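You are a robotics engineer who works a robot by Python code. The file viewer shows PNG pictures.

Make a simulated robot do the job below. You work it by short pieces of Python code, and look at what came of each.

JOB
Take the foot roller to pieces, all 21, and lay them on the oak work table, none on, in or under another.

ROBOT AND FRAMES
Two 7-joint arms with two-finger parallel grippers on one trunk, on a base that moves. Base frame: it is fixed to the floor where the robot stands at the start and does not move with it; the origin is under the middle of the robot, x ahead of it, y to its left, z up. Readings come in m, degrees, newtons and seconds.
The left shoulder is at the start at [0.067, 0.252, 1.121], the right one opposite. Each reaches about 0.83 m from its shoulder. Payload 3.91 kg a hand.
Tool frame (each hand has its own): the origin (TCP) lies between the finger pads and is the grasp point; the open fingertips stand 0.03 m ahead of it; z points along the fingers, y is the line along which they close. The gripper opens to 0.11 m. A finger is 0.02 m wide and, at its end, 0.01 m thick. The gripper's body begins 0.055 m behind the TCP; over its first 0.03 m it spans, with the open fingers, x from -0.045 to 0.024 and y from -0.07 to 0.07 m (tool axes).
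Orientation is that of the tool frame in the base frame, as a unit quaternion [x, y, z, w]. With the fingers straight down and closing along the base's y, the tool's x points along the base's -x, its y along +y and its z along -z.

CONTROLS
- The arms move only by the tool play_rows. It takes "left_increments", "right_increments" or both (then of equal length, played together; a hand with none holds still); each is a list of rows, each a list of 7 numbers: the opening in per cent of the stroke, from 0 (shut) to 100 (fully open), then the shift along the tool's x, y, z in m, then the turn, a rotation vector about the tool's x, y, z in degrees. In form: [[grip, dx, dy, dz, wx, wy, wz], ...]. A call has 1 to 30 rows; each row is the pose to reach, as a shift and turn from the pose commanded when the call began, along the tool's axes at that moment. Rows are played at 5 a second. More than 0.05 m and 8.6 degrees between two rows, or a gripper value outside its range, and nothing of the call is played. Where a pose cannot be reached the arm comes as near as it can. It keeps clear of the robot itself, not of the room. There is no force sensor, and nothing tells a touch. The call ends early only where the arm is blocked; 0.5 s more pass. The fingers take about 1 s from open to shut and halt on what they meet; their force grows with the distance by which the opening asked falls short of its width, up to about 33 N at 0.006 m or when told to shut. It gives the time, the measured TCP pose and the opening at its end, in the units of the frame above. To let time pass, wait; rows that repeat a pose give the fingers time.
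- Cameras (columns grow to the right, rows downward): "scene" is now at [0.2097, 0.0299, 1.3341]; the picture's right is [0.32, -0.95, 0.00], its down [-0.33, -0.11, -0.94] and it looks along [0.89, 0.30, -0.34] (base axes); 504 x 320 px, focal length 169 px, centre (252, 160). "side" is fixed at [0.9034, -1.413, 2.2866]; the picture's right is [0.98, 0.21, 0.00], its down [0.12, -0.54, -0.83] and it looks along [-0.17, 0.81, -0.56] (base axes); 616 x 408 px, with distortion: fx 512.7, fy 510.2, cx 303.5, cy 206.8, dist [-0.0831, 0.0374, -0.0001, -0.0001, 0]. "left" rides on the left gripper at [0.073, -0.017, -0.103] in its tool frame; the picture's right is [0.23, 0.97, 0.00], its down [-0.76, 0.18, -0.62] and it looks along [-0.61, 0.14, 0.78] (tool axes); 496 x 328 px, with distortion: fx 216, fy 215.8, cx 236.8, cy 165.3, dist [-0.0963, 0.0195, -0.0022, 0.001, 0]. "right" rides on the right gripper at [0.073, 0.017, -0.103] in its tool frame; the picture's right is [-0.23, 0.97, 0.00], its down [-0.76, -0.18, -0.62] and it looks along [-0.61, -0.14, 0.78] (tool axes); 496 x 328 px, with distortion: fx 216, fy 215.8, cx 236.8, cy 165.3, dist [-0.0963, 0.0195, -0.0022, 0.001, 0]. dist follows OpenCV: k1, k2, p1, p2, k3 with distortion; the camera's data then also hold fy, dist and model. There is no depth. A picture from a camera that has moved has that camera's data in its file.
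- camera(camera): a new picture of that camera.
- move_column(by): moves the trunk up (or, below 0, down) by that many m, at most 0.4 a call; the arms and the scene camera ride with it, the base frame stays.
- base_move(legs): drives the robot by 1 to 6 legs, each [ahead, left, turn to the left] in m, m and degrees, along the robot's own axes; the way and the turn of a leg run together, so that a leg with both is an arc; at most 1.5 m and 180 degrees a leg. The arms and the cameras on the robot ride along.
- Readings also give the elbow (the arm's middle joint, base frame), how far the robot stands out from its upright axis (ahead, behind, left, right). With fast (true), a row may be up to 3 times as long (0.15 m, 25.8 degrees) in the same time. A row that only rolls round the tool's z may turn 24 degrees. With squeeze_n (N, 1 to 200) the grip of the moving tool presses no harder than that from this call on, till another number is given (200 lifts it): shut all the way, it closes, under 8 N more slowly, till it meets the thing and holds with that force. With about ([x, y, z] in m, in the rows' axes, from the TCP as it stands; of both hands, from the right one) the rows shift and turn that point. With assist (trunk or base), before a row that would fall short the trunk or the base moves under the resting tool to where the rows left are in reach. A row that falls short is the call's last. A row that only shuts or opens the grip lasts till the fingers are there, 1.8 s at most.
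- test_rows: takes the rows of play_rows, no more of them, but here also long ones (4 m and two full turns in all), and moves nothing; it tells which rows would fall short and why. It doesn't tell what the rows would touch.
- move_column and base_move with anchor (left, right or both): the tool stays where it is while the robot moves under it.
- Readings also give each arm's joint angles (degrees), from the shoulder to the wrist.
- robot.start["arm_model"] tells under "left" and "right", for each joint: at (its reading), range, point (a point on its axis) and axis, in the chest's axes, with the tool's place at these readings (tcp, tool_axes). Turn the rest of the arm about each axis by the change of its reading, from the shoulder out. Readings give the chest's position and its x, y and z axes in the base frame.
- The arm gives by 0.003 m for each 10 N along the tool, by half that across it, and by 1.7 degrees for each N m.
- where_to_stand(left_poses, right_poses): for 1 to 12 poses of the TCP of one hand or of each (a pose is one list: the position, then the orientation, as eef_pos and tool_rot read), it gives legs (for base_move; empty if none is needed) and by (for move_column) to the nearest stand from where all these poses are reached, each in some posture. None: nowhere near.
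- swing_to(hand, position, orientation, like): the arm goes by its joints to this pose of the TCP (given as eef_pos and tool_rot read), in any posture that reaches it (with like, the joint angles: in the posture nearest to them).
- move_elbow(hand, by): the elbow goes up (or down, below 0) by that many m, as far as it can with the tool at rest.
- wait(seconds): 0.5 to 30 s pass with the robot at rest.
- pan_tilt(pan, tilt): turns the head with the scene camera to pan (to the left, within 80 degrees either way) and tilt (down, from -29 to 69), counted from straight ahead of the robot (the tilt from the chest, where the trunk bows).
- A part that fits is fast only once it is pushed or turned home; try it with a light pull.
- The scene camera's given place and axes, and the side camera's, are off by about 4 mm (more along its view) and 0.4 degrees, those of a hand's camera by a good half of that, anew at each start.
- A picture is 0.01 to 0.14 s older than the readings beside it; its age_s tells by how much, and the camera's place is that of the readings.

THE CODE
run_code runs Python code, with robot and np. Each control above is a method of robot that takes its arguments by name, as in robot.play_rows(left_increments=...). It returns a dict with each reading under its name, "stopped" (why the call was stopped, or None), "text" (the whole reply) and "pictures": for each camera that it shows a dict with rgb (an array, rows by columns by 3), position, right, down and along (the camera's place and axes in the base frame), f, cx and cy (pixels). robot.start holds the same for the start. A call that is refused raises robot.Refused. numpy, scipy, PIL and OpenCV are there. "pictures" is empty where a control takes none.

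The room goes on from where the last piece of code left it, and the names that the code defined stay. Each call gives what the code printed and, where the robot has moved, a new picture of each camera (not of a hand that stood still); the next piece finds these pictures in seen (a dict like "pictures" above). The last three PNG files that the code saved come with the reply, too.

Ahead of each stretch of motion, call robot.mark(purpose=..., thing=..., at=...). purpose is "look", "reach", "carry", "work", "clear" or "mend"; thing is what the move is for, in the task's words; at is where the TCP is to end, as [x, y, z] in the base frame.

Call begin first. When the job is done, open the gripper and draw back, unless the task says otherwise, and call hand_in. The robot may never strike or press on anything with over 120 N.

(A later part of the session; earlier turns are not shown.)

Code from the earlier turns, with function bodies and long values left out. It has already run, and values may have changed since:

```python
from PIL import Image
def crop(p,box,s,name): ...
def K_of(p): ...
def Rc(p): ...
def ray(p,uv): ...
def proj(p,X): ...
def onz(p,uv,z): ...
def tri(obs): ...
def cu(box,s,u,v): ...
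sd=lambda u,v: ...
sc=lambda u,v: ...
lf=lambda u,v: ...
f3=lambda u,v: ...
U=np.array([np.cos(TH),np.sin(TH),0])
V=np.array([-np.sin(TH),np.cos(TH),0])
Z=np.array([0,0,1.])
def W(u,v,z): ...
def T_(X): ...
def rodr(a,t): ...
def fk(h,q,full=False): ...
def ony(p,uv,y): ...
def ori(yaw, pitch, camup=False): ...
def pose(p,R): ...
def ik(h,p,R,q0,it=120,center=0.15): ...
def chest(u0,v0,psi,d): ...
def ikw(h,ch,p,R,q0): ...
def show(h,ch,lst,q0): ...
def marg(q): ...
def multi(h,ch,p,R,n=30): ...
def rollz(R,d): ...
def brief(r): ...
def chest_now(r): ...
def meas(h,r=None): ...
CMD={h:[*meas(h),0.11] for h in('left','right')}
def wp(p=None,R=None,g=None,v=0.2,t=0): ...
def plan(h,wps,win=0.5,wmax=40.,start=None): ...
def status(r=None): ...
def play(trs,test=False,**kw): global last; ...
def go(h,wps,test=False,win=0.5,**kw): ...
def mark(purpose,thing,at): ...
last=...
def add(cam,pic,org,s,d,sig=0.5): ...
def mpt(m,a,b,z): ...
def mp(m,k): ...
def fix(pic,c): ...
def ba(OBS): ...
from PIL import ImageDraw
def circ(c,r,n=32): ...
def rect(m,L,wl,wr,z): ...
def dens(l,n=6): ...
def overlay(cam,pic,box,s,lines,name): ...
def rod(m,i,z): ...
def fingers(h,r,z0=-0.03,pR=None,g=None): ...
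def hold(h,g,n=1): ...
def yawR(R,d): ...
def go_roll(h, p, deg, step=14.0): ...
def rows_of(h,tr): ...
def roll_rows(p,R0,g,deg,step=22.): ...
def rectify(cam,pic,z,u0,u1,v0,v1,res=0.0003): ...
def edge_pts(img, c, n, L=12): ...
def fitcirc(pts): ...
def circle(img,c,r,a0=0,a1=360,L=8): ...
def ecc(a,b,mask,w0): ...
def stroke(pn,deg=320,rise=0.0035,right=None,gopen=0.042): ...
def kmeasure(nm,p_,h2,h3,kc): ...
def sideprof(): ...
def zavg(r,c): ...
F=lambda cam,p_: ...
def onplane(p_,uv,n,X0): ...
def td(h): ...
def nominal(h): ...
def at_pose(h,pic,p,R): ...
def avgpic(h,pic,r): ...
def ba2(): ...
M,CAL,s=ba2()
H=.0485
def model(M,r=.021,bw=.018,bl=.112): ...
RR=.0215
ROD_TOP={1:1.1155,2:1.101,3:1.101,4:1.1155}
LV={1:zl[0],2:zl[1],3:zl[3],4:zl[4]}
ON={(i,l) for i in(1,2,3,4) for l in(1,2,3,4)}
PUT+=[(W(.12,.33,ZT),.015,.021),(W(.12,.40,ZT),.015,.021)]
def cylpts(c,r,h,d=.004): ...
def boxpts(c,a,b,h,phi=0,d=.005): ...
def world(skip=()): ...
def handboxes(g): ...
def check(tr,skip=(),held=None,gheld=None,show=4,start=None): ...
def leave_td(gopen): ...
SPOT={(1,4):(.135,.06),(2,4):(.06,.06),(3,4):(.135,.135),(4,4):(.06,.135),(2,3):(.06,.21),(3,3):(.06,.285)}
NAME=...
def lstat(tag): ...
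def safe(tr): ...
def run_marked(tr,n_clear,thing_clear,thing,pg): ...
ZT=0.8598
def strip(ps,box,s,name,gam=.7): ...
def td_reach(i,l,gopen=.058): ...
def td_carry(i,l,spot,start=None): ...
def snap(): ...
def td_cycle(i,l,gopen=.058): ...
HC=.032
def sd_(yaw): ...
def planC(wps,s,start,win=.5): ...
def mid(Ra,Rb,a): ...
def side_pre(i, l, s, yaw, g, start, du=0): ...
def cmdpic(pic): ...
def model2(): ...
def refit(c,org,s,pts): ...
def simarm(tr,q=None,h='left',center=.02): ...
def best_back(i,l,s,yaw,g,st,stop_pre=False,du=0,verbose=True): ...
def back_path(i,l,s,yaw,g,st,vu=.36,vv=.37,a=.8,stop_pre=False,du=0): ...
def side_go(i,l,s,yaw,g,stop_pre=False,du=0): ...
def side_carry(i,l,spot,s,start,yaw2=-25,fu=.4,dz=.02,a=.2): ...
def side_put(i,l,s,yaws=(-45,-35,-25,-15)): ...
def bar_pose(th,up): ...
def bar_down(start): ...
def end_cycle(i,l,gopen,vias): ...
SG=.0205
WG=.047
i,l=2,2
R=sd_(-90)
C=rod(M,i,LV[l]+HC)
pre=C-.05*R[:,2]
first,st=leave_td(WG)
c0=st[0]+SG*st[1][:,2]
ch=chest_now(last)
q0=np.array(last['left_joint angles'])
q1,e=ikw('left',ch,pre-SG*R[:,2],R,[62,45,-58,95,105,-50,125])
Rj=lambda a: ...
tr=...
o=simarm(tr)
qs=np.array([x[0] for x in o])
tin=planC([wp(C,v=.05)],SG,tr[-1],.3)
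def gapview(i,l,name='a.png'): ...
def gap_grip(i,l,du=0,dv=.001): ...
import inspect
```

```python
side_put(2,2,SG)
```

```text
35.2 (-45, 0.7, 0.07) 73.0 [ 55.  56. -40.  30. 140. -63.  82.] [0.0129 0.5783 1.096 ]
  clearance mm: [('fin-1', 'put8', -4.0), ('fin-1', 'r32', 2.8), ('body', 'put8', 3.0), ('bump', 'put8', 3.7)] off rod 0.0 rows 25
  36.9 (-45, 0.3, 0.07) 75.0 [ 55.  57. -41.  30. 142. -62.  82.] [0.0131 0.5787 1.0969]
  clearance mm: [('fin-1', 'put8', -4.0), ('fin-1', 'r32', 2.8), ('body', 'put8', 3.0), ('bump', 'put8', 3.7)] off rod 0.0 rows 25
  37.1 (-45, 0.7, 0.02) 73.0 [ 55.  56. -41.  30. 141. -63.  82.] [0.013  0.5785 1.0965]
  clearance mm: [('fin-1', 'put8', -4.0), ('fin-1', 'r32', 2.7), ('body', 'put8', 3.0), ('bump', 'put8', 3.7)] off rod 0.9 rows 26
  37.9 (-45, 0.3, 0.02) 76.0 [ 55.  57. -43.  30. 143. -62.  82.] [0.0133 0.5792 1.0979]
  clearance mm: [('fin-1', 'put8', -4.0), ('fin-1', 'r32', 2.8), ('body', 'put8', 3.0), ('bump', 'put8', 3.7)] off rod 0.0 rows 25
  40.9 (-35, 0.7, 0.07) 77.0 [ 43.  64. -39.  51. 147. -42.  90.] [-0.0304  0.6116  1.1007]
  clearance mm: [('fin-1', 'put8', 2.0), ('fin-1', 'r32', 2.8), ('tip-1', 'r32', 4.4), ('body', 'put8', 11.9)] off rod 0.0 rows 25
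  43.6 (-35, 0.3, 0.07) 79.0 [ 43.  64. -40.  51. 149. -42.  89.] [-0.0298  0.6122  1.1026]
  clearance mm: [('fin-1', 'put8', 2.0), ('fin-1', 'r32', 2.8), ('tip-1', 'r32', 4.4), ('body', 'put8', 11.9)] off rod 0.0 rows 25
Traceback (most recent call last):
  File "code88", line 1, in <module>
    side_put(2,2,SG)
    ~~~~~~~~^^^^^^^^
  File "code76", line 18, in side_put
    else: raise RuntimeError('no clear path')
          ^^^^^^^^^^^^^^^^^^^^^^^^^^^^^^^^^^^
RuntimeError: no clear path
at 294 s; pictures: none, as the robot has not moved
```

```python
src=inspect.getsource(check).replace("    return min(best.values())","    global CHK; CHK=dict(best)\n    return min(best.values())").replace("    print('  clearance mm:'","    if show: print('  clearance mm:'")
exec(src)
check_src=src
def put_options(i,l,s,spot,start,yaws=(-55,-45,-35,-25,-15)):
    res=[]
    for y2 in yaws:
        for fu,dz in((.3,.07),(.7,.07),(.7,.02)):
            tr2,pl,held=side_carry(i,l,spot,s,start,y2,fu,dz); o=simarm(tr2); qs=np.array([x[0] for x in o])
            cost=len(tr2)+max(0,qs[:,1].max()-72)*.8+1e3*max(x[1] for x in o)+max(0,14-min(marg(q) for q in qs))+.03*abs(np.diff(qs,axis=0)).sum()+max(0,28-qs[:,3].min())+max(0,25+qs[:,5].max())+300*max(0,1.02-o[-1][2][2])
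            res.append((cost,(y2,fu,dz),qs[:,1].max().round(),qs[-1].round(),o[-1][2],tr2,pl,held))
    res.sort(key=lambda x:x[0]); return res
for spot in [(.33,.555),(.33,.57),(.40,.57),(.26,.555)]:
    print(spot); res=put_options(2,2,SG,spot,tuple(CMD['left']))
    done=set()
    for r_ in res:
        if r_[1][0] in done: continue
        done.add(r_[1][0]); print(' ',round(r_[0],1),*r_[1:5]); check(r_[5],skip=['r22'],held=r_[7],gheld=.042)
        if len(done)==3: break
```

```text
(0.33, 0.555)
  53.2 (-55, 0.7, 0.07) 82.0 [ 41.  70. -46.  55. 157. -58.  77.] [-0.0459  0.6288  1.1206]
  clearance mm: [('fin-1', 'r32', 2.8), ('tip-1', 'r32', 4.4), ('held', 'r32', 14.2), ('tip-1', 'rod2', 18.0)] off rod 0.0 rows 24
  87.1 (-45, 0.7, 0.07) 87.0 [ 25.  72. -32.  67. 158. -43.  81.] [-0.077   0.6437  1.1248]
  clearance mm: [('fin-1', 'r32', 2.8), ('tip-1', 'r32', 4.4), ('held', 'r32', 14.2), ('tip-1', 'rod2', 18.0)] off rod 0.0 rows 24
  156.1 (-35, 0.7, 0.07) 90.0 [ 10.  73. -18.  77. 154. -28.  88.] [-0.102   0.6511  1.1234]
  clearance mm: [('fin-1', 'r32', 2.8), ('tip-1', 'r32', 4.4), ('held', 'r32', 14.2), ('tip-1', 'rod2', 18.0)] off rod 0.0 rows 24
(0.33, 0.57)
  54.0 (-55, 0.7, 0.07) 82.0 [ 42.  68. -45.  50. 155. -62.  76.] [-0.0413  0.625   1.1169]
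  clearance mm: [('fin-1', 'r32', 2.7), ('tip-1', 'r32', 4.4), ('held', 'r32', 14.2), ('tip-1', 'rod2', 18.0)] off rod 0.9 rows 25
  87.7 (-45, 0.7, 0.07) 87.0 [ 25.  72. -31.  63. 157. -46.  81.] [-0.0754  0.6419  1.1215]
  clearance mm: [('fin-1', 'r32', 2.7), ('tip-1', 'r32', 4.4), ('held', 'r32', 14.2), ('tip-1', 'rod2', 18.0)] off rod 0.9 rows 25
  125.7 (-15, 0.3, 0.07) 96.0 [ 27.  84. -51.  90.  95.  11. 169.] [-0.0891  0.6626  1.1821]
  clearance mm: [('fin-1', 'r32', 2.8), ('tip-1', 'r32', 4.4), ('held', 'r32', 14.2), ('tip-1', 'rod2', 18.0)] off rod 0.0 rows 25
(0.4, 0.57)
  35.0 (-45, 0.7, 0.07) 73.0 [ 51.  58. -40.  38. 142. -58.  85.] [0.0005 0.5875 1.0946]
  clearance mm: [('bump', 'put8', -4.8), ('body', 'put8', -0.4), ('fin-1', 'r32', 2.8), ('tip-1', 'r32', 4.4)] off rod 0.0 rows 25
  40.5 (-35, 0.7, 0.07) 77.0 [ 41.  65. -39.  55. 147. -39.  91.] [-0.0345  0.6146  1.102 ]
  clearance mm: [('fin-1', 'r32', 2.8), ('tip-1', 'r32', 4.4), ('body', 'put8', 4.5), ('bump', 'put8', 5.3)] off rod 0.0 rows 25
  53.4 (-25, 0.7, 0.07) 81.0 [ 35.  68. -38.  67. 148. -22.  99.] [-0.0535  0.6283  1.1107]
  clearance mm: [('fin-1', 'r32', 2.8), ('tip-1', 'r32', 4.4), ('held', 'r32', 14.2), ('body', 'put8', 18.0)] off rod 0.0 rows 25
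(0.26, 0.555)
  111.6 (-15, 0.3, 0.07) 103.0 [ 41.  93. -78. 104. 108.  24. 158.] [-0.1081  0.6717  1.2264]
  clearance mm: [('fin-1', 'r32', 2.8), ('tip-1', 'r32', 4.4), ('body', 'put6', 13.7), ('held', 'r32', 14.2)] off rod 0.0 rows 25
  216.8 (-55, 0.7, 0.07) 94.0 [  4.  78. -19.  73. 164. -51.  70.] [-0.1068  0.6609  1.151 ]
  clearance mm: [('fin-1', 'r32', 2.7), ('tip-1', 'r32', 4.4), ('held', 'r32', 14.2), ('tip-1', 'rod2', 18.0)] off rod 0.7 rows 25
  251.8 (-25, 0.7, 0.02) 110.0 [ 142.  110. -147.  100.  164.  -10.   80.] [-0.1813  0.6712  1.1539]
  clearance mm: [('fin-1', 'r32', 2.7), ('tip-1', 'r32', 4.4), ('held', 'r32', 14.2), ('tip-1', 'rod2', 18.0)] off rod 0.9 rows 25
at 294 s; pictures: none, as the robot has not moved
```

```python
import time
t0=time.time()
for spot in [(.33,.555),(.33,.63),(.33,.705),(.26,.555),(.26,.63),(.26,.705),(.19,.555),(.19,.63),(.40,.565)]:
    out=[]
    for y2 in (-85,-75,-65,-55,-45,-35):
        tr2,pl,held=side_carry(2,2,spot,SG,tuple(CMD['left']),y2,.7,.07); o=simarm(tr2); qs=np.array([x[0] for x in o])
        out.append('%d: j2 %.0f m %.0f e %.0f q4 %.0f'%(y2,qs[:,1].max(),min(marg(q) for q in qs),1e3*max(x[1] for x in o),qs[:,3].min()))
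    print(spot,' | '.join(out))
print(time.time()-t0)
print([(j['range']) for j in robot.start['arm_model']['left']['joints']] if 'joints' in robot.start['arm_model']['left'] else robot.start['arm_model']['left'].keys())
```

```text
(0.33, 0.555) -85: j2 67 m 10 e 42 q4 13 | -75: j2 71 m 9 e 13 q4 11 | -65: j2 77 m 12 e 0 q4 37 | -55: j2 82 m 3 e 0 q4 55 | -45: j2 87 m 0 e 26 q4 67 | -35: j2 90 m 0 e 87 q4 77
(0.33, 0.63) -85: j2 67 m 1 e 96 q4 4 | -75: j2 71 m 3 e 67 q4 5 | -65: j2 76 m 15 e 36 q4 22 | -55: j2 81 m 6 e 2 q4 11 | -45: j2 86 m 0 e 21 q4 45 | -35: j2 91 m 0 e 108 q4 60
(0.33, 0.705) -85: j2 67 m 0 e 153 q4 11 | -75: j2 71 m 2 e 126 q4 4 | -65: j2 75 m 2 e 99 q4 4 | -55: j2 80 m 9 e 62 q4 11 | -45: j2 85 m 1 e 33 q4 7 | -35: j2 89 m 0 e 55 q4 25
(0.26, 0.555) -85: j2 77 m 14 e 0 q4 32 | -75: j2 83 m 4 e 0 q4 50 | -65: j2 89 m 0 e 43 q4 62 | -55: j2 94 m 0 e 144 q4 72 | -45: j2 100 m 0 e 215 q4 83 | -35: j2 107 m 0 e 168 q4 83
(0.26, 0.63) -85: j2 76 m 2 e 45 q4 11 | -75: j2 81 m 5 e 19 q4 7 | -65: j2 88 m 0 e 19 q4 33 | -55: j2 93 m 0 e 123 q4 51 | -45: j2 99 m 0 e 249 q4 59 | -35: j2 107 m 0 e 174 q4 78
(0.26, 0.705) -85: j2 74 m 0 e 105 q4 3 | -75: j2 79 m 0 e 79 q4 2 | -65: j2 85 m 1 e 55 q4 3 | -55: j2 90 m 0 e 56 q4 18 | -45: j2 95 m 0 e 206 q4 33 | -35: j2 120 m 0 e 222 q4 54
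(0.19, 0.555) -85: j2 90 m 0 e 1 q4 59 | -75: j2 95 m 0 e 85 q4 68 | -65: j2 100 m 0 e 164 q4 75 | -55: j2 106 m 0 e 89 q4 83 | -45: j2 111 m 0 e 38 q4 83 | -35: j2 117 m 0 e 15 q4 83
(0.19, 0.63) -85: j2 88 m 3 e 0 q4 23 | -75: j2 93 m 0 e 64 q4 43 | -65: j2 98 m 0 e 191 q4 53 | -55: j2 105 m 0 e 146 q4 70 | -45: j2 110 m 0 e 67 q4 77 | -35: j2 117 m 0 e 6 q4 83
(0.4, 0.565) -85: j2 54 m 9 e 105 q4 11 | -75: j2 58 m 14 e 73 q4 16 | -65: j2 62 m 1 e 43 q4 3 | -55: j2 67 m 11 e 11 q4 13 | -45: j2 73 m 17 e 0 q4 40 | -35: j2 77 m 13 e 0 q4 56
10.989935874938965
dict_keys(['at', 'range', 'point', 'axis', 'slides', 'tcp', 'tool_axes'])
at 294 s; pictures: none, as the robot has not moved
```

```python
def side_carry2(i,l,spot,s,start,yaw2=-90,f=.5,dz=.02,a=.5):
    p,R,g=start; C=p+s*R[:,2]; off=C[2]-LV[l]; tg=T_(C); pl=W(*spot,ZT+off); R2=sd_(yaw2); ztop=ROD_TOP[i]+off+.035
    top=np.r_[C[:2],ztop]; via=top+f*(pl-top); via[2]=ztop-dz
    back=(top-pl); back[2]=0; back/=np.linalg.norm(back)
    wps=[wp(top,v=.15),wp(via,mid(R,R2,a),v=.2),wp(pl+.085*Z+.01*back,R2,v=.22),wp(pl+.025*Z,v=.16),wp(pl,v=.06)]
    return planC(wps,s,start),pl-s*R2[:,2],(R.T@(rod(M,i,LV[l])-p),['rod%d'%i,'bar','base']+['r%d%d'%(i,k) for k in range(1,l)])
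st=tuple(CMD['left'])
for spot in [(.06,.06),(.06,.14),(.135,.135),(.06,.22),(.135,.21),(.19,.405),(.26,.405),(.2,.04),(.275,.05),(.35,.05),(.425,.05),(.06,.555),(.12,.555),(.19,.555),(.26,.555),(.465,.555)]:
    out=[]
    for y2 in (-125,-110,-95,-80,-65,-50,-35):
        tr2,pl,held=side_carry2(2,2,spot,SG,st,y2); o=simarm(tr2); qs=np.array([x[0] for x in o]); e=1e3*max(x[1] for x in o); m=min(marg(q) for q in qs)
        if e>1 or m<8 or qs[:,1].max()>85: continue
        check(tr2,skip=['r22'],held=held,gheld=.042,show=0); c=sorted([(v,k) for k,v in CHK.items() if not (k[1]=='r32' and k[0] in('fin-1','tip-1'))])[0]
        out.append('%d: j2 %.0f m %.0f q4 %.0f n %d cl %.0f %s ez %.2f'%(y2,qs[:,1].max(),m,qs[:,3].min(),len(tr2),c[0]*1e3,c[1][1],o[-1][2][2]))
    print(spot,'\n    '.join(['']+out))
```

```text
(0.06, 0.06) 
    -125: j2 53 m 32 q4 83 n 22 cl -7 rod1 ez 1.05
    -110: j2 55 m 23 q4 83 n 22 cl 7 rod1 ez 1.06
    -95: j2 58 m 12 q4 83 n 22 cl 10 rod1 ez 1.07
(0.06, 0.14) 
    -125: j2 58 m 30 q4 83 n 22 cl 6 rod1 ez 1.07
    -110: j2 63 m 21 q4 83 n 22 cl 6 rod1 ez 1.08
    -95: j2 68 m 12 q4 83 n 22 cl 6 rod1 ez 1.10
(0.135, 0.135) 
    -125: j2 53 m 32 q4 83 n 20 cl -5 rod1 ez 1.07
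    -110: j2 57 m 35 q4 83 n 20 cl -5 rod1 ez 1.07
    -95: j2 62 m 26 q4 83 n 20 cl -5 rod1 ez 1.08
    -80: j2 66 m 11 q4 83 n 20 cl -5 rod1 ez 1.10
(0.06, 0.22) 
    -125: j2 67 m 28 q4 83 n 22 cl 8 rod1 ez 1.10
    -110: j2 74 m 21 q4 83 n 22 cl 8 rod1 ez 1.12
    -95: j2 81 m 13 q4 83 n 22 cl 8 rod1 ez 1.14
(0.135, 0.21) 
    -125: j2 59 m 28 q4 83 n 21 cl 1 rod1 ez 1.08
    -110: j2 65 m 31 q4 83 n 21 cl 1 rod1 ez 1.10
    -95: j2 72 m 26 q4 83 n 21 cl 1 rod1 ez 1.11
    -80: j2 77 m 17 q4 83 n 21 cl 1 rod1 ez 1.12
(0.19, 0.405) 
    -125: j2 67 m 15 q4 62 n 22 cl -10 put5 ez 1.11
    -110: j2 74 m 20 q4 72 n 22 cl -10 put5 ez 1.12
    -95: j2 83 m 11 q4 82 n 22 cl -10 put6 ez 1.15
(0.26, 0.405) 
    -110: j2 64 m 18 q4 47 n 22 cl -10 put4 ez 1.10
    -95: j2 72 m 19 q4 63 n 22 cl -10 put5 ez 1.11
    -80: j2 79 m 11 q4 78 n 22 cl -10 put6 ez 1.13
(0.2, 0.04) 
    -125: j2 52 m 34 q4 66 n 20 cl -24 rod1 ez 1.06
    -110: j2 52 m 36 q4 81 n 20 cl -24 rod1 ez 1.05
    -95: j2 52 m 36 q4 83 n 20 cl -24 rod1 ez 1.06
(0.275, 0.05) 
    -125: j2 52 m 27 q4 30 n 20 cl -27 rod3 ez 1.09
    -110: j2 52 m 36 q4 58 n 20 cl -24 rod2 ez 1.06
    -95: j2 52 m 36 q4 75 n 20 cl -24 rod2 ez 1.06
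    -80: j2 52 m 30 q4 83 n 20 cl -24 rod2 ez 1.07
(0.35, 0.05) 
    -95: j2 52 m 36 q4 46 n 20 cl -24 r32 ez 1.07
    -80: j2 52 m 36 q4 66 n 20 cl -24 r32 ez 1.06
(0.425, 0.05) 
    -80: j2 52 m 25 q4 27 n 20 cl -24 r42 ez 1.08
    -65: j2 52 m 30 q4 54 n 20 cl -27 r32 ez 1.07
(0.06, 0.555) 
(0.12, 0.555) 
(0.19, 0.555) 
(0.26, 0.555) 
(0.465, 0.555) 
    -35: j2 72 m 24 q4 27 n 26 cl -10 put8 ez 1.09
at 294 s; pictures: none, as the robot has not moved
```

```python
def clr(i,l):
    nb='r%d%d'%(i+1,l); gap=[v for k,v in CHK.items() if k[1]==nb and k[0][:3] in('fin','tip')]
    rest=sorted([(v,k) for k,v in CHK.items() if not(k[1]==nb and k[0][:3] in('fin','tip'))])
    return min(gap+[9]),rest[0]
def put_plan(i,l,s,spot,start,yaws):
    res=[]
    for y2 in yaws:
        if spot[1]>.3: cands=[((y2,fu,dz),side_carry(i,l,spot,s,start,y2,fu,dz)) for fu,dz in((.3,.07),(.7,.07),(.7,.02))]
        else: cands=[((y2,f,dz),side_carry2(i,l,spot,s,start,y2,f,dz)) for f,dz in((.6,.02),(.7,0),(.8,0),(.9,0))]
        for key,(tr2,pl,held) in cands:
            o=simarm(tr2); qs=np.array([x[0] for x in o])
            cost=len(tr2)+max(0,qs[:,1].max()-72)*.8+1e3*max(x[1] for x in o)+max(0,14-min(marg(q) for q in qs))+.03*abs(np.diff(qs,axis=0)).sum()+max(0,28-qs[:,3].min())+300*max(0,1.02-o[-1][2][2])
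            res.append((cost,key,qs[:,1].max().round(),qs[-1].round(),o[-1][2],tr2,pl,held))
    res.sort(key=lambda x:x[0])
    for r_ in res[:12]:
        tr2,pl,held=r_[5:]; check(tr2,skip=['r%d%d'%(i,l)],held=held,gheld=.042,show=0,start=start); gp,rs=clr(i,l)
        print(' ',round(r_[0],1),*r_[1:5],'gap %.1f'%(gp*1e3),'rest %.1f'%(rs[0]*1e3),rs[1],'rows',len(tr2))
        if gp>.002 and rs[0]>.0075 and r_[2]<85 and len(tr2)<=30: return r_
    raise RuntimeError('no clear path')
def side_put(i,l,s,yaws):
    thing='%s roller of rod %d, level %d'%(NAME[i,l],i,l); a=snap()
    tr2,pl,held=put_plan(i,l,s,SPOT[i,l],tuple(CMD['left']),yaws)[5:]; safe(tr2)
    mark('carry',thing,pl); play({'left':tr2}); ON.discard((i,l)); PUT.append((W(*SPOT[i,l],ZT),RR,H)); d=lstat('set down'); b=snap()
    strip([a,b],(175,50,300,210),5,'a.png')
    assert .038<last['left_opening']<.044 and abs(d).max()<4.5
SPOT.update({(2,2):(.40,.56),(3,2):(.33,.555),(4,2):(.26,.555),(2,1):(.06,.06),(3,1):(.135,.135),(4,1):(.06,.135)})
side_put(2,2,SG,(-40,-35,-30,-25))
```

```text
36.9 (-40, 0.7, 0.07) 75.0 [ 45.  62. -40.  51. 145. -46.  89.] [-0.0233  0.6058  1.0978] gap 2.8 rest -3.1 ('bump', np.str_('put8')) rows 25
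  38.3 (-40, 0.7, 0.02) 76.0 [ 45.  63. -41.  51. 146. -46.  89.] [-0.0229  0.6063  1.0993] gap 2.8 rest -3.1 ('bump', np.str_('put8')) rows 25
  38.7 (-40, 0.3, 0.07) 77.0 [ 45.  63. -41.  51. 146. -45.  89.] [-0.0228  0.6064  1.0994] gap 2.7 rest -3.2 ('bump', np.str_('put8')) rows 25
  39.9 (-35, 0.7, 0.07) 77.0 [ 41.  65. -40.  58. 147. -37.  92.] [-0.0366  0.616   1.1026] gap 2.8 rest 2.5 ('body', np.str_('put8')) rows 25
  41.9 (-35, 0.7, 0.02) 78.0 [ 41.  65. -41.  58. 149. -37.  92.] [-0.036   0.6165  1.1043] gap 2.8 rest 2.5 ('body', np.str_('put8')) rows 25
  42.2 (-25, 0.7, 0.07) 81.0 [ 35.  68. -39.  69. 146. -20. 101.] [-0.0541  0.6286  1.1107] gap 2.8 rest 14.2 ('held', np.str_('r32')) rows 25
rows 25 | every row is in reach
  set down [0.3817 0.5676 0.9035] dev [-1.8 -0.1 -0.6] open 0.0 q [ 34  68 -36  68 143 -21 103] elbow z 1.105 t 298.8
Traceback (most recent call last):
  File "code94", line 27, in <module>
    side_put(2,2,SG,(-40,-35,-30,-25))
    ~~~~~~~~^^^^^^^^^^^^^^^^^^^^^^^^^^
  File "code94", line 25, in side_put
    assert .038<last['left_opening']<.044 and abs(d).max()<4.5
           ^^^^^^^^^^^^^^^^^^^^^^^^^^^^^^^^^^^^^^^^^^^^^^^^^^^
AssertionError
at 299 s; pictures: scene, left, side, a.png
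```

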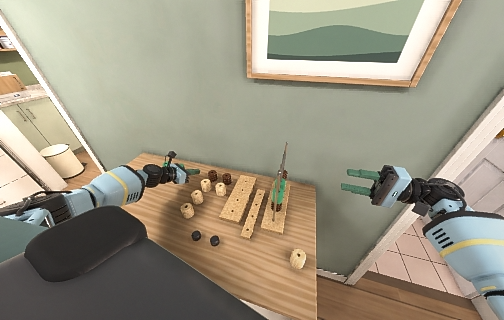

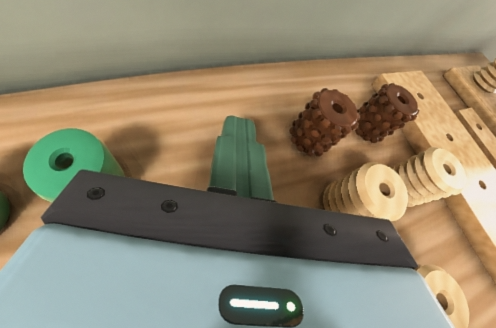

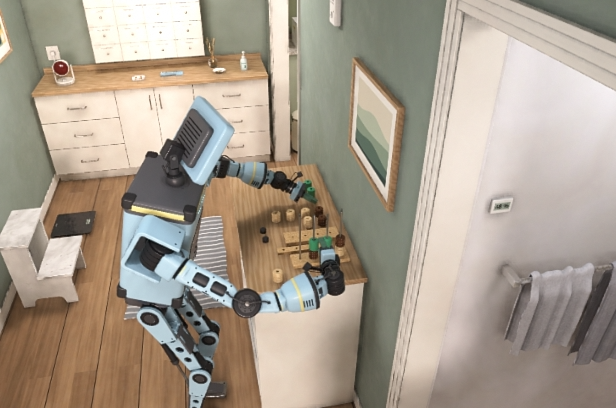

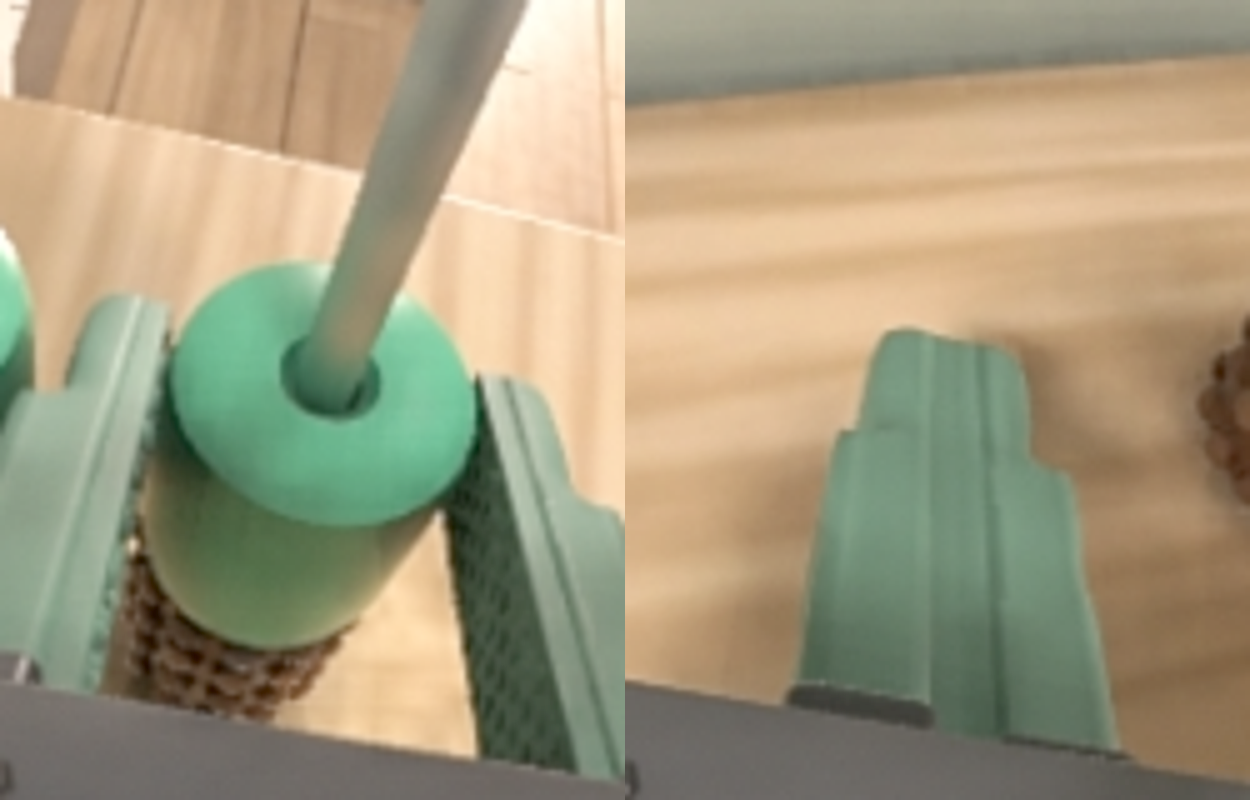

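```python
PUT.pop()
pr=robot.camera(camera='right')['pictures']['right']; ps=robot.camera(camera='side')['pictures']['side']; pc=robot.camera(camera='scene')['pictures']['scene']
Image.fromarray(pr['rgb']).resize((992,656),Image.LANCZOS).save('a.png')
crop(ps,(230,150,390,330),6,'b.png'); crop(pc,(130,130,340,300),5,'c.png')
```

```text
at 299 s; pictures: a.png, b.png, c.png
```

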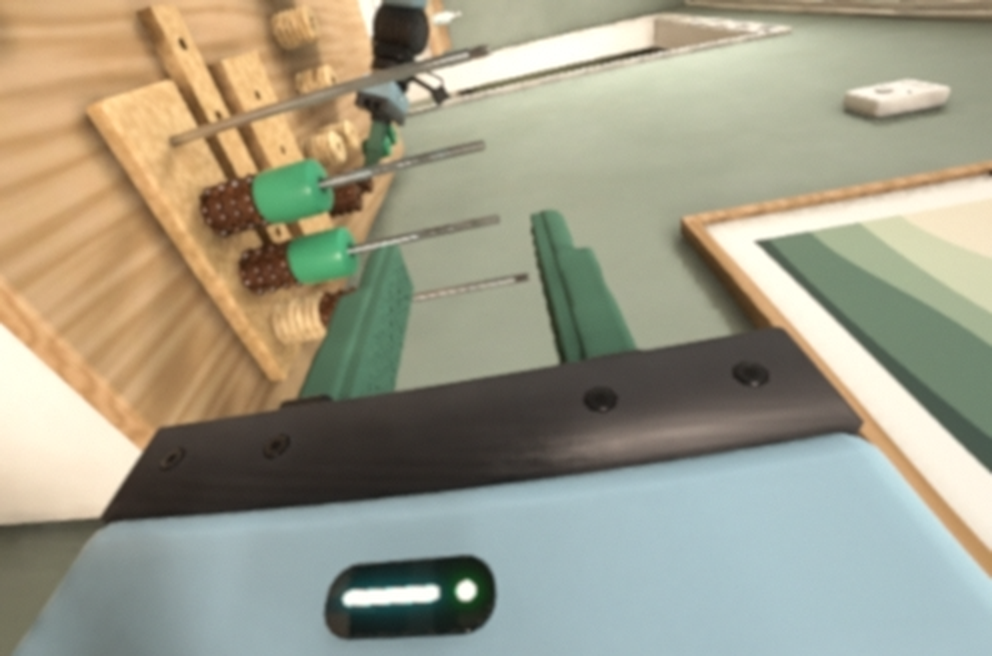

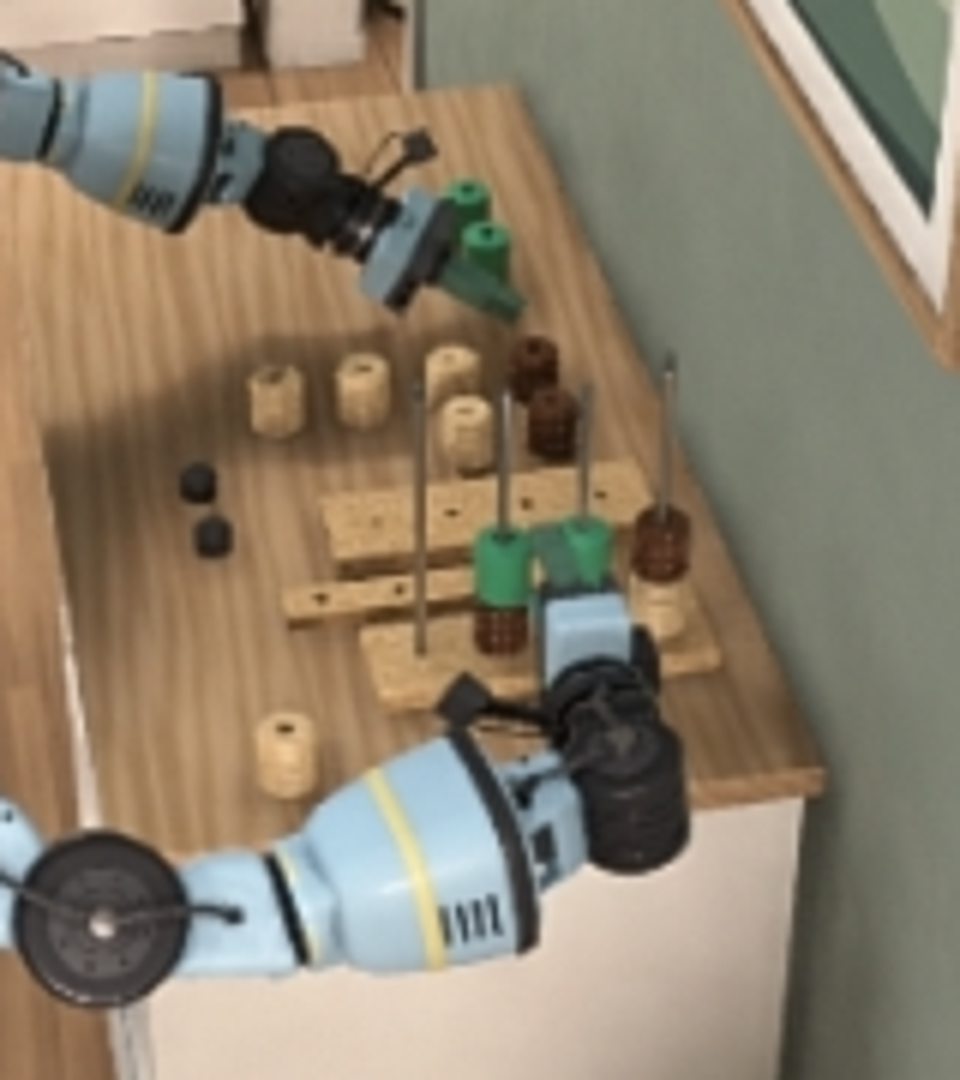

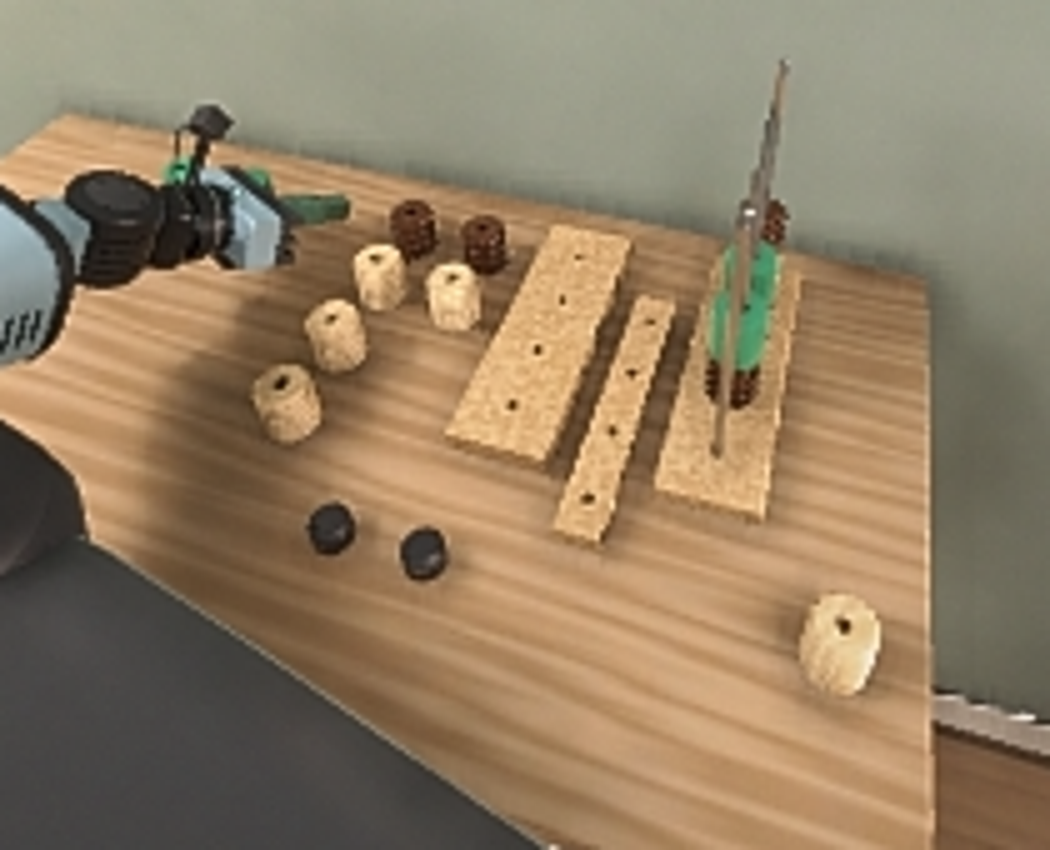

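```python
ON.add((2,2))
```

```text
at 299 s; pictures: none, as the robot has not moved
```

```python
overlay('right',pr,(20,0,280,210),5,model2(),'a.png')
overlay('scene',pc,(240,130,320,250),9,model2(),'b.png')
pl_=robot.camera(camera='left')['pictures']['left']
R=sd_(-90); C=rod(M,2,LV[2]+.035)+.001*V; p=C-SG*R[:,2]
q=F('left',at_pose('left',pl_,p,R))
for nm,uv in (('hole',(241,125.4)),('L',(175+172/5,50+385/5)),('R',(175+476/5,50+400/5)),('far',(175+320/5,50+262/5)),('near',(175+335/5,50+525/5))):
    X=onz(q,np.array(uv)-.4,LV[2]+H); print(nm,T_(X)-T_(rod(M,2,LV[2]+H)), R.T@(X-p))
print(HC, LV, ROD_TOP)
```

```text
hole [0.0006 0.0005 0.    ] [ 0.0123 -0.0006  0.0148]
L [0.0193 0.0062 0.    ] [ 0.0097 -0.0193  0.0097]
R [-0.0182 -0.0007  0.    ] [0.0128 0.0182 0.0159]
far [ 0.0037 -0.0169  0.    ] [ 0.0202 -0.0037  0.0304]
near [-0.002   0.0205  0.    ] [ 0.0032  0.002  -0.003 ]
0.032 {1: np.float64(0.878377217924426), 2: np.float64(0.926877217924426), 3: np.float64(0.987377217924426), 4: np.float64(1.035877217924426)} {1: 1.1155, 2: 1.101, 3: 1.101, 4: 1.1155}
at 299 s; pictures: a.png, b.png
```

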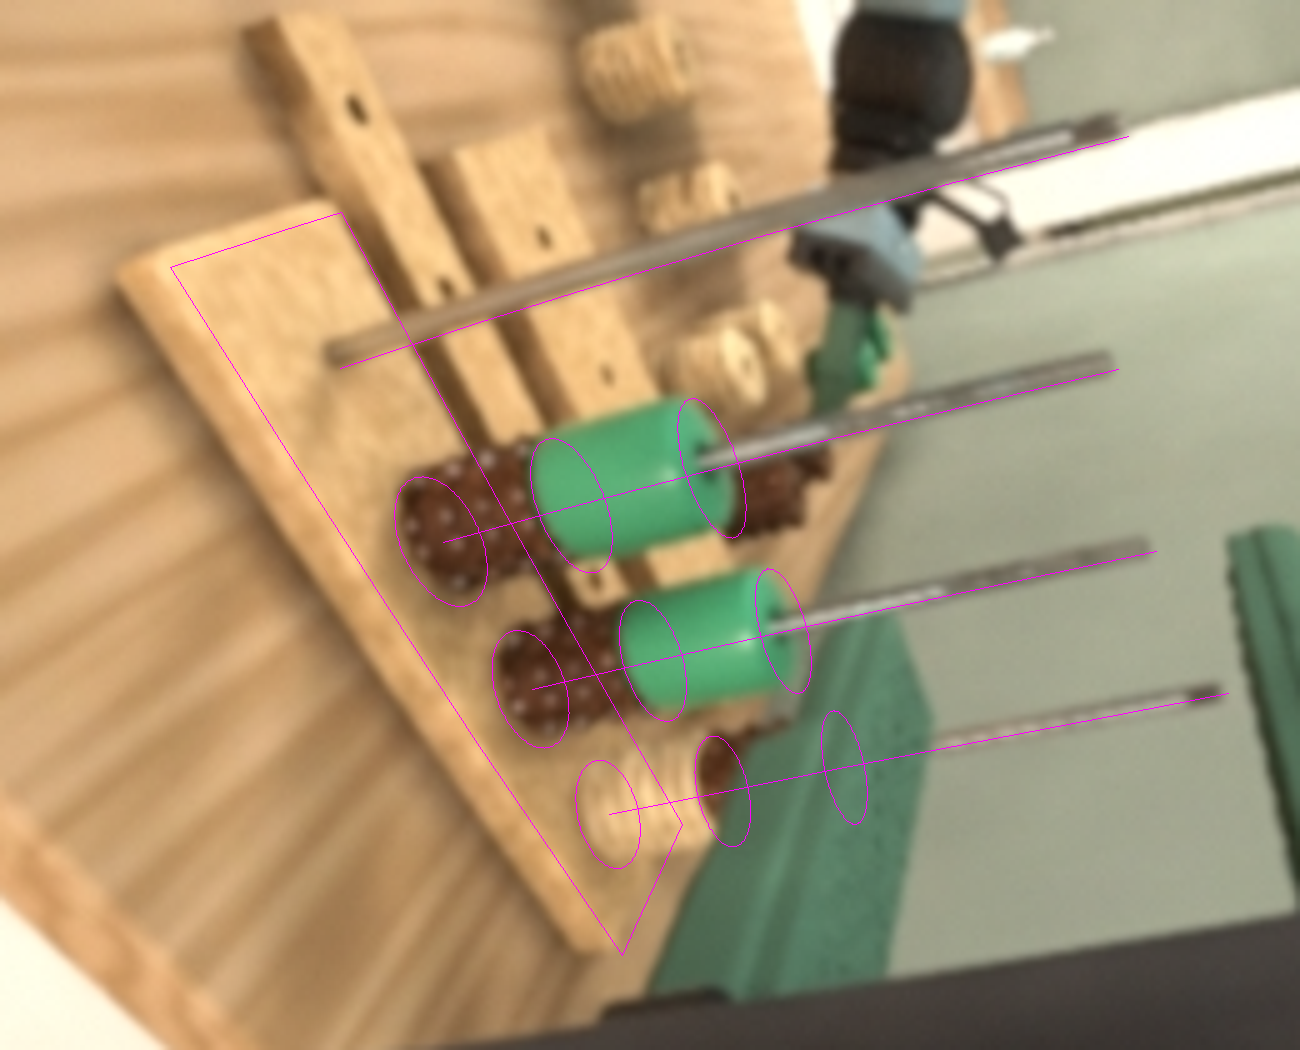

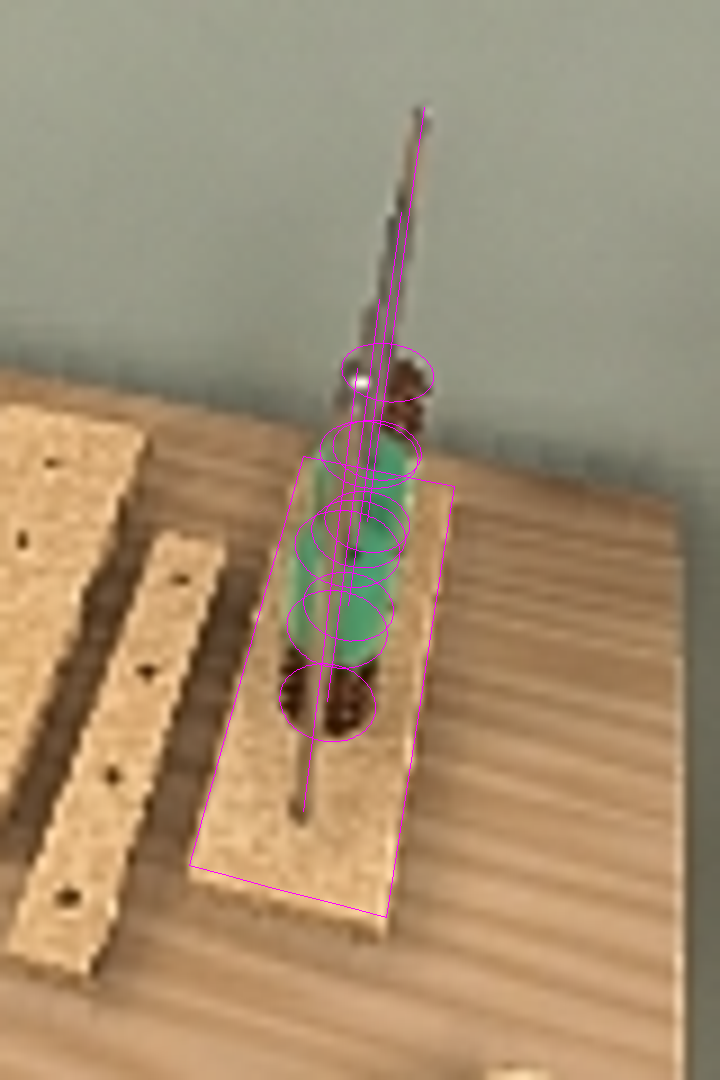

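```python
SG=.0145; HC=.038
def side_go(i,l,s,yaw,g,stop_pre=False,du=0,gopen=.05,purpose='reach',path=None):
    thing='%s roller of rod %d, level %d'%(NAME[i,l],i,l)
    if gopen: first,st=leave_td(gopen)
    else: first,st=None,tuple(CMD['left'])
    for r_ in (path or best_back)(i,l,s,yaw,g,st,stop_pre,du)[:10]:
        tr,C,R=r_[6:9]
        if r_[2]<85 and check(tr,start=st)>.002: break
    else: raise RuntimeError('no path')
    safe(tr)
    if first: mark('clear','the piece just set down',CMD['left'][0]); play({'left':first})
    mark(purpose,thing,C-s*R[:,2])
    if stop_pre: play({'left':tr}); lstat('pre'); return
    play({'left':tr+[(tr[-1][0],R,0.0)]},squeeze_n=14); d=lstat('gripped')
    assert .038<last['left_opening']<.044 and abs(d).max()<3.5
side_go(2,2,SG,-90,WG,stop_pre=True,gopen=None,purpose='mend'); c=gapview(2,2)
```

```text
25.3 (0.4, 0.34, 0.6) 77.0 16 [ 60.  50. -49.  85. 120. -60. 110.] [0.0399 0.5446 1.0854]
  25.5 (0.34, 0.34, 0.6) 78.0 15 [ 59.  49. -48.  85. 119. -60. 110.] [0.0395 0.5439 1.0838]
  25.8 (0.34, 0.34, 0.8) 77.0 16 [ 59.  49. -47.  85. 118. -61. 111.] [0.0387 0.5425 1.0808]
  clearance mm: [('body', 'put8', 18.9), ('bump', 'put8', 20.0), ('tip-1', 'r32', 21.0), ('tip1', 'r22', 21.2)]  rows 16
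rows 16 | every row is in reach
  pre [0.3046 0.217  0.9974] dev [0.  0.6 1. ] open 0.0468 q [ 61  50 -51  85 121 -59 110] elbow z 1.0904 t 302.4
at 302 s; pictures: scene, left, side, a.png, b.png
```

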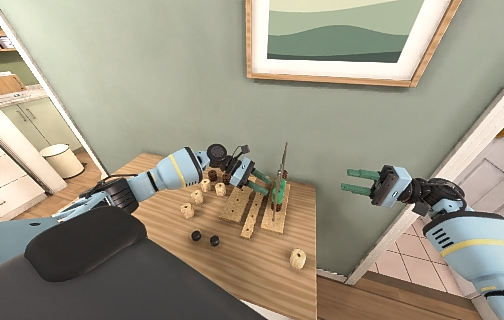

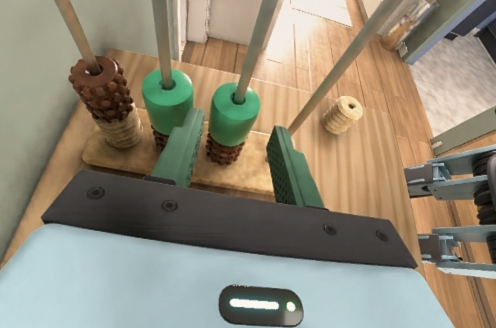

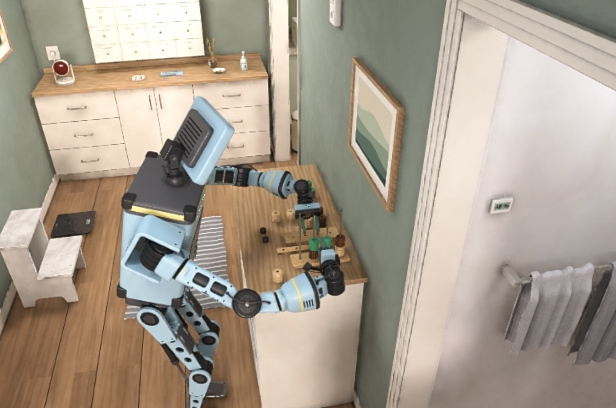

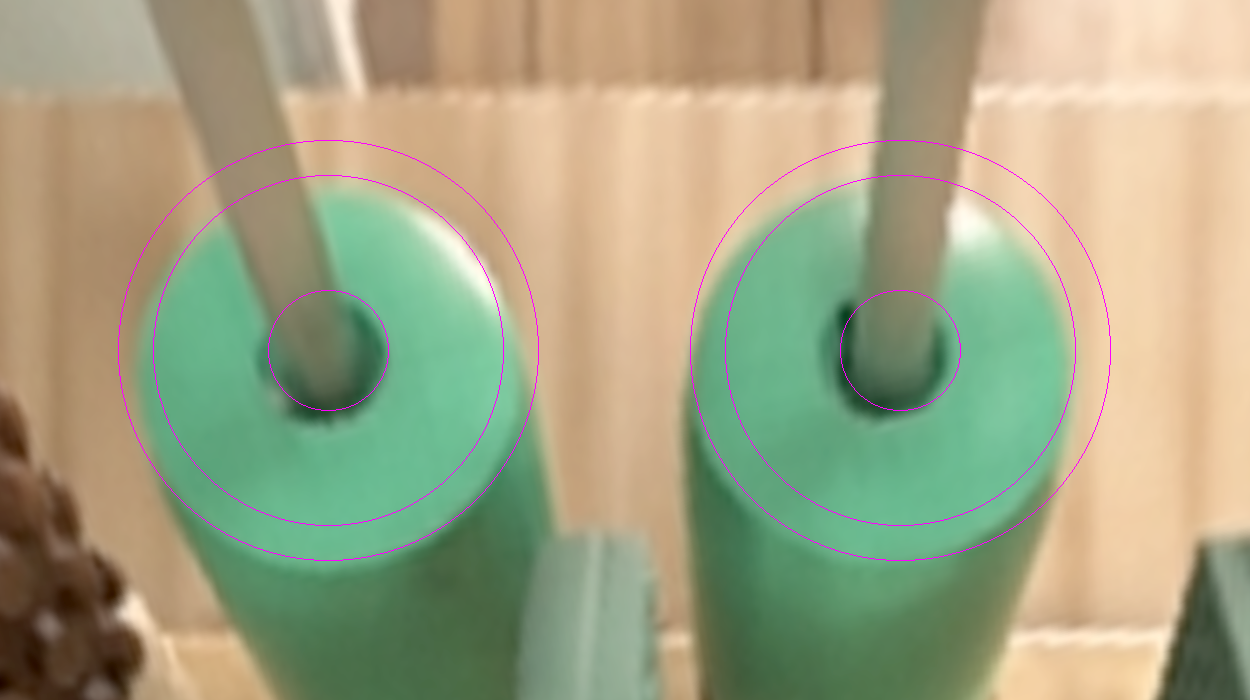

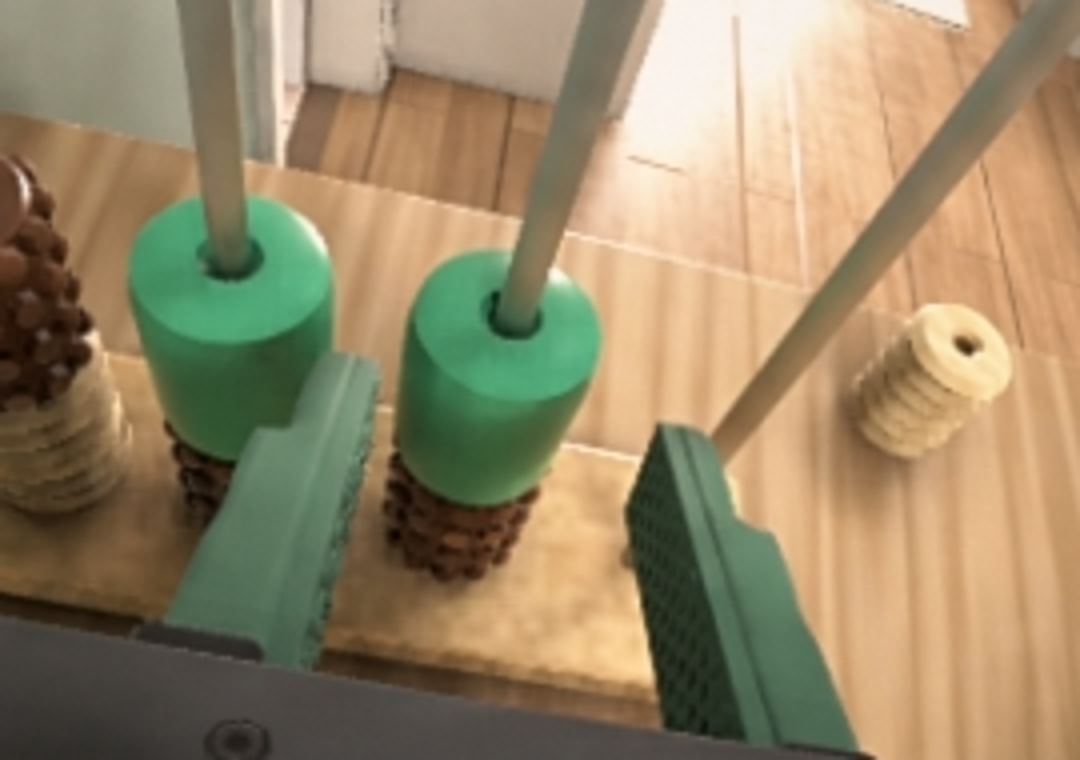

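```python
HC=.035
gap_grip(2,2,0,dv=.0005)
pr=robot.camera(camera='right')['pictures']['right']; crop(pr,(60,20,260,180),6,'a.png')
```

```text
clearance mm: [('fin-1', 'r32', -2.3), ('tip-1', 'r32', 1.7), ('tip1', 'r22', 2.0), ('fin1', 'r22', 3.1)]  rows 7
  gripped [0.3041 0.169  0.969 ] dev [-0.5  1.1  0.5] open 0.0411 q [ 62  44 -54  83 118 -54 110] elbow z 1.0714 t 304.6
at 305 s; pictures: scene, left, side, b.png, a.png
```

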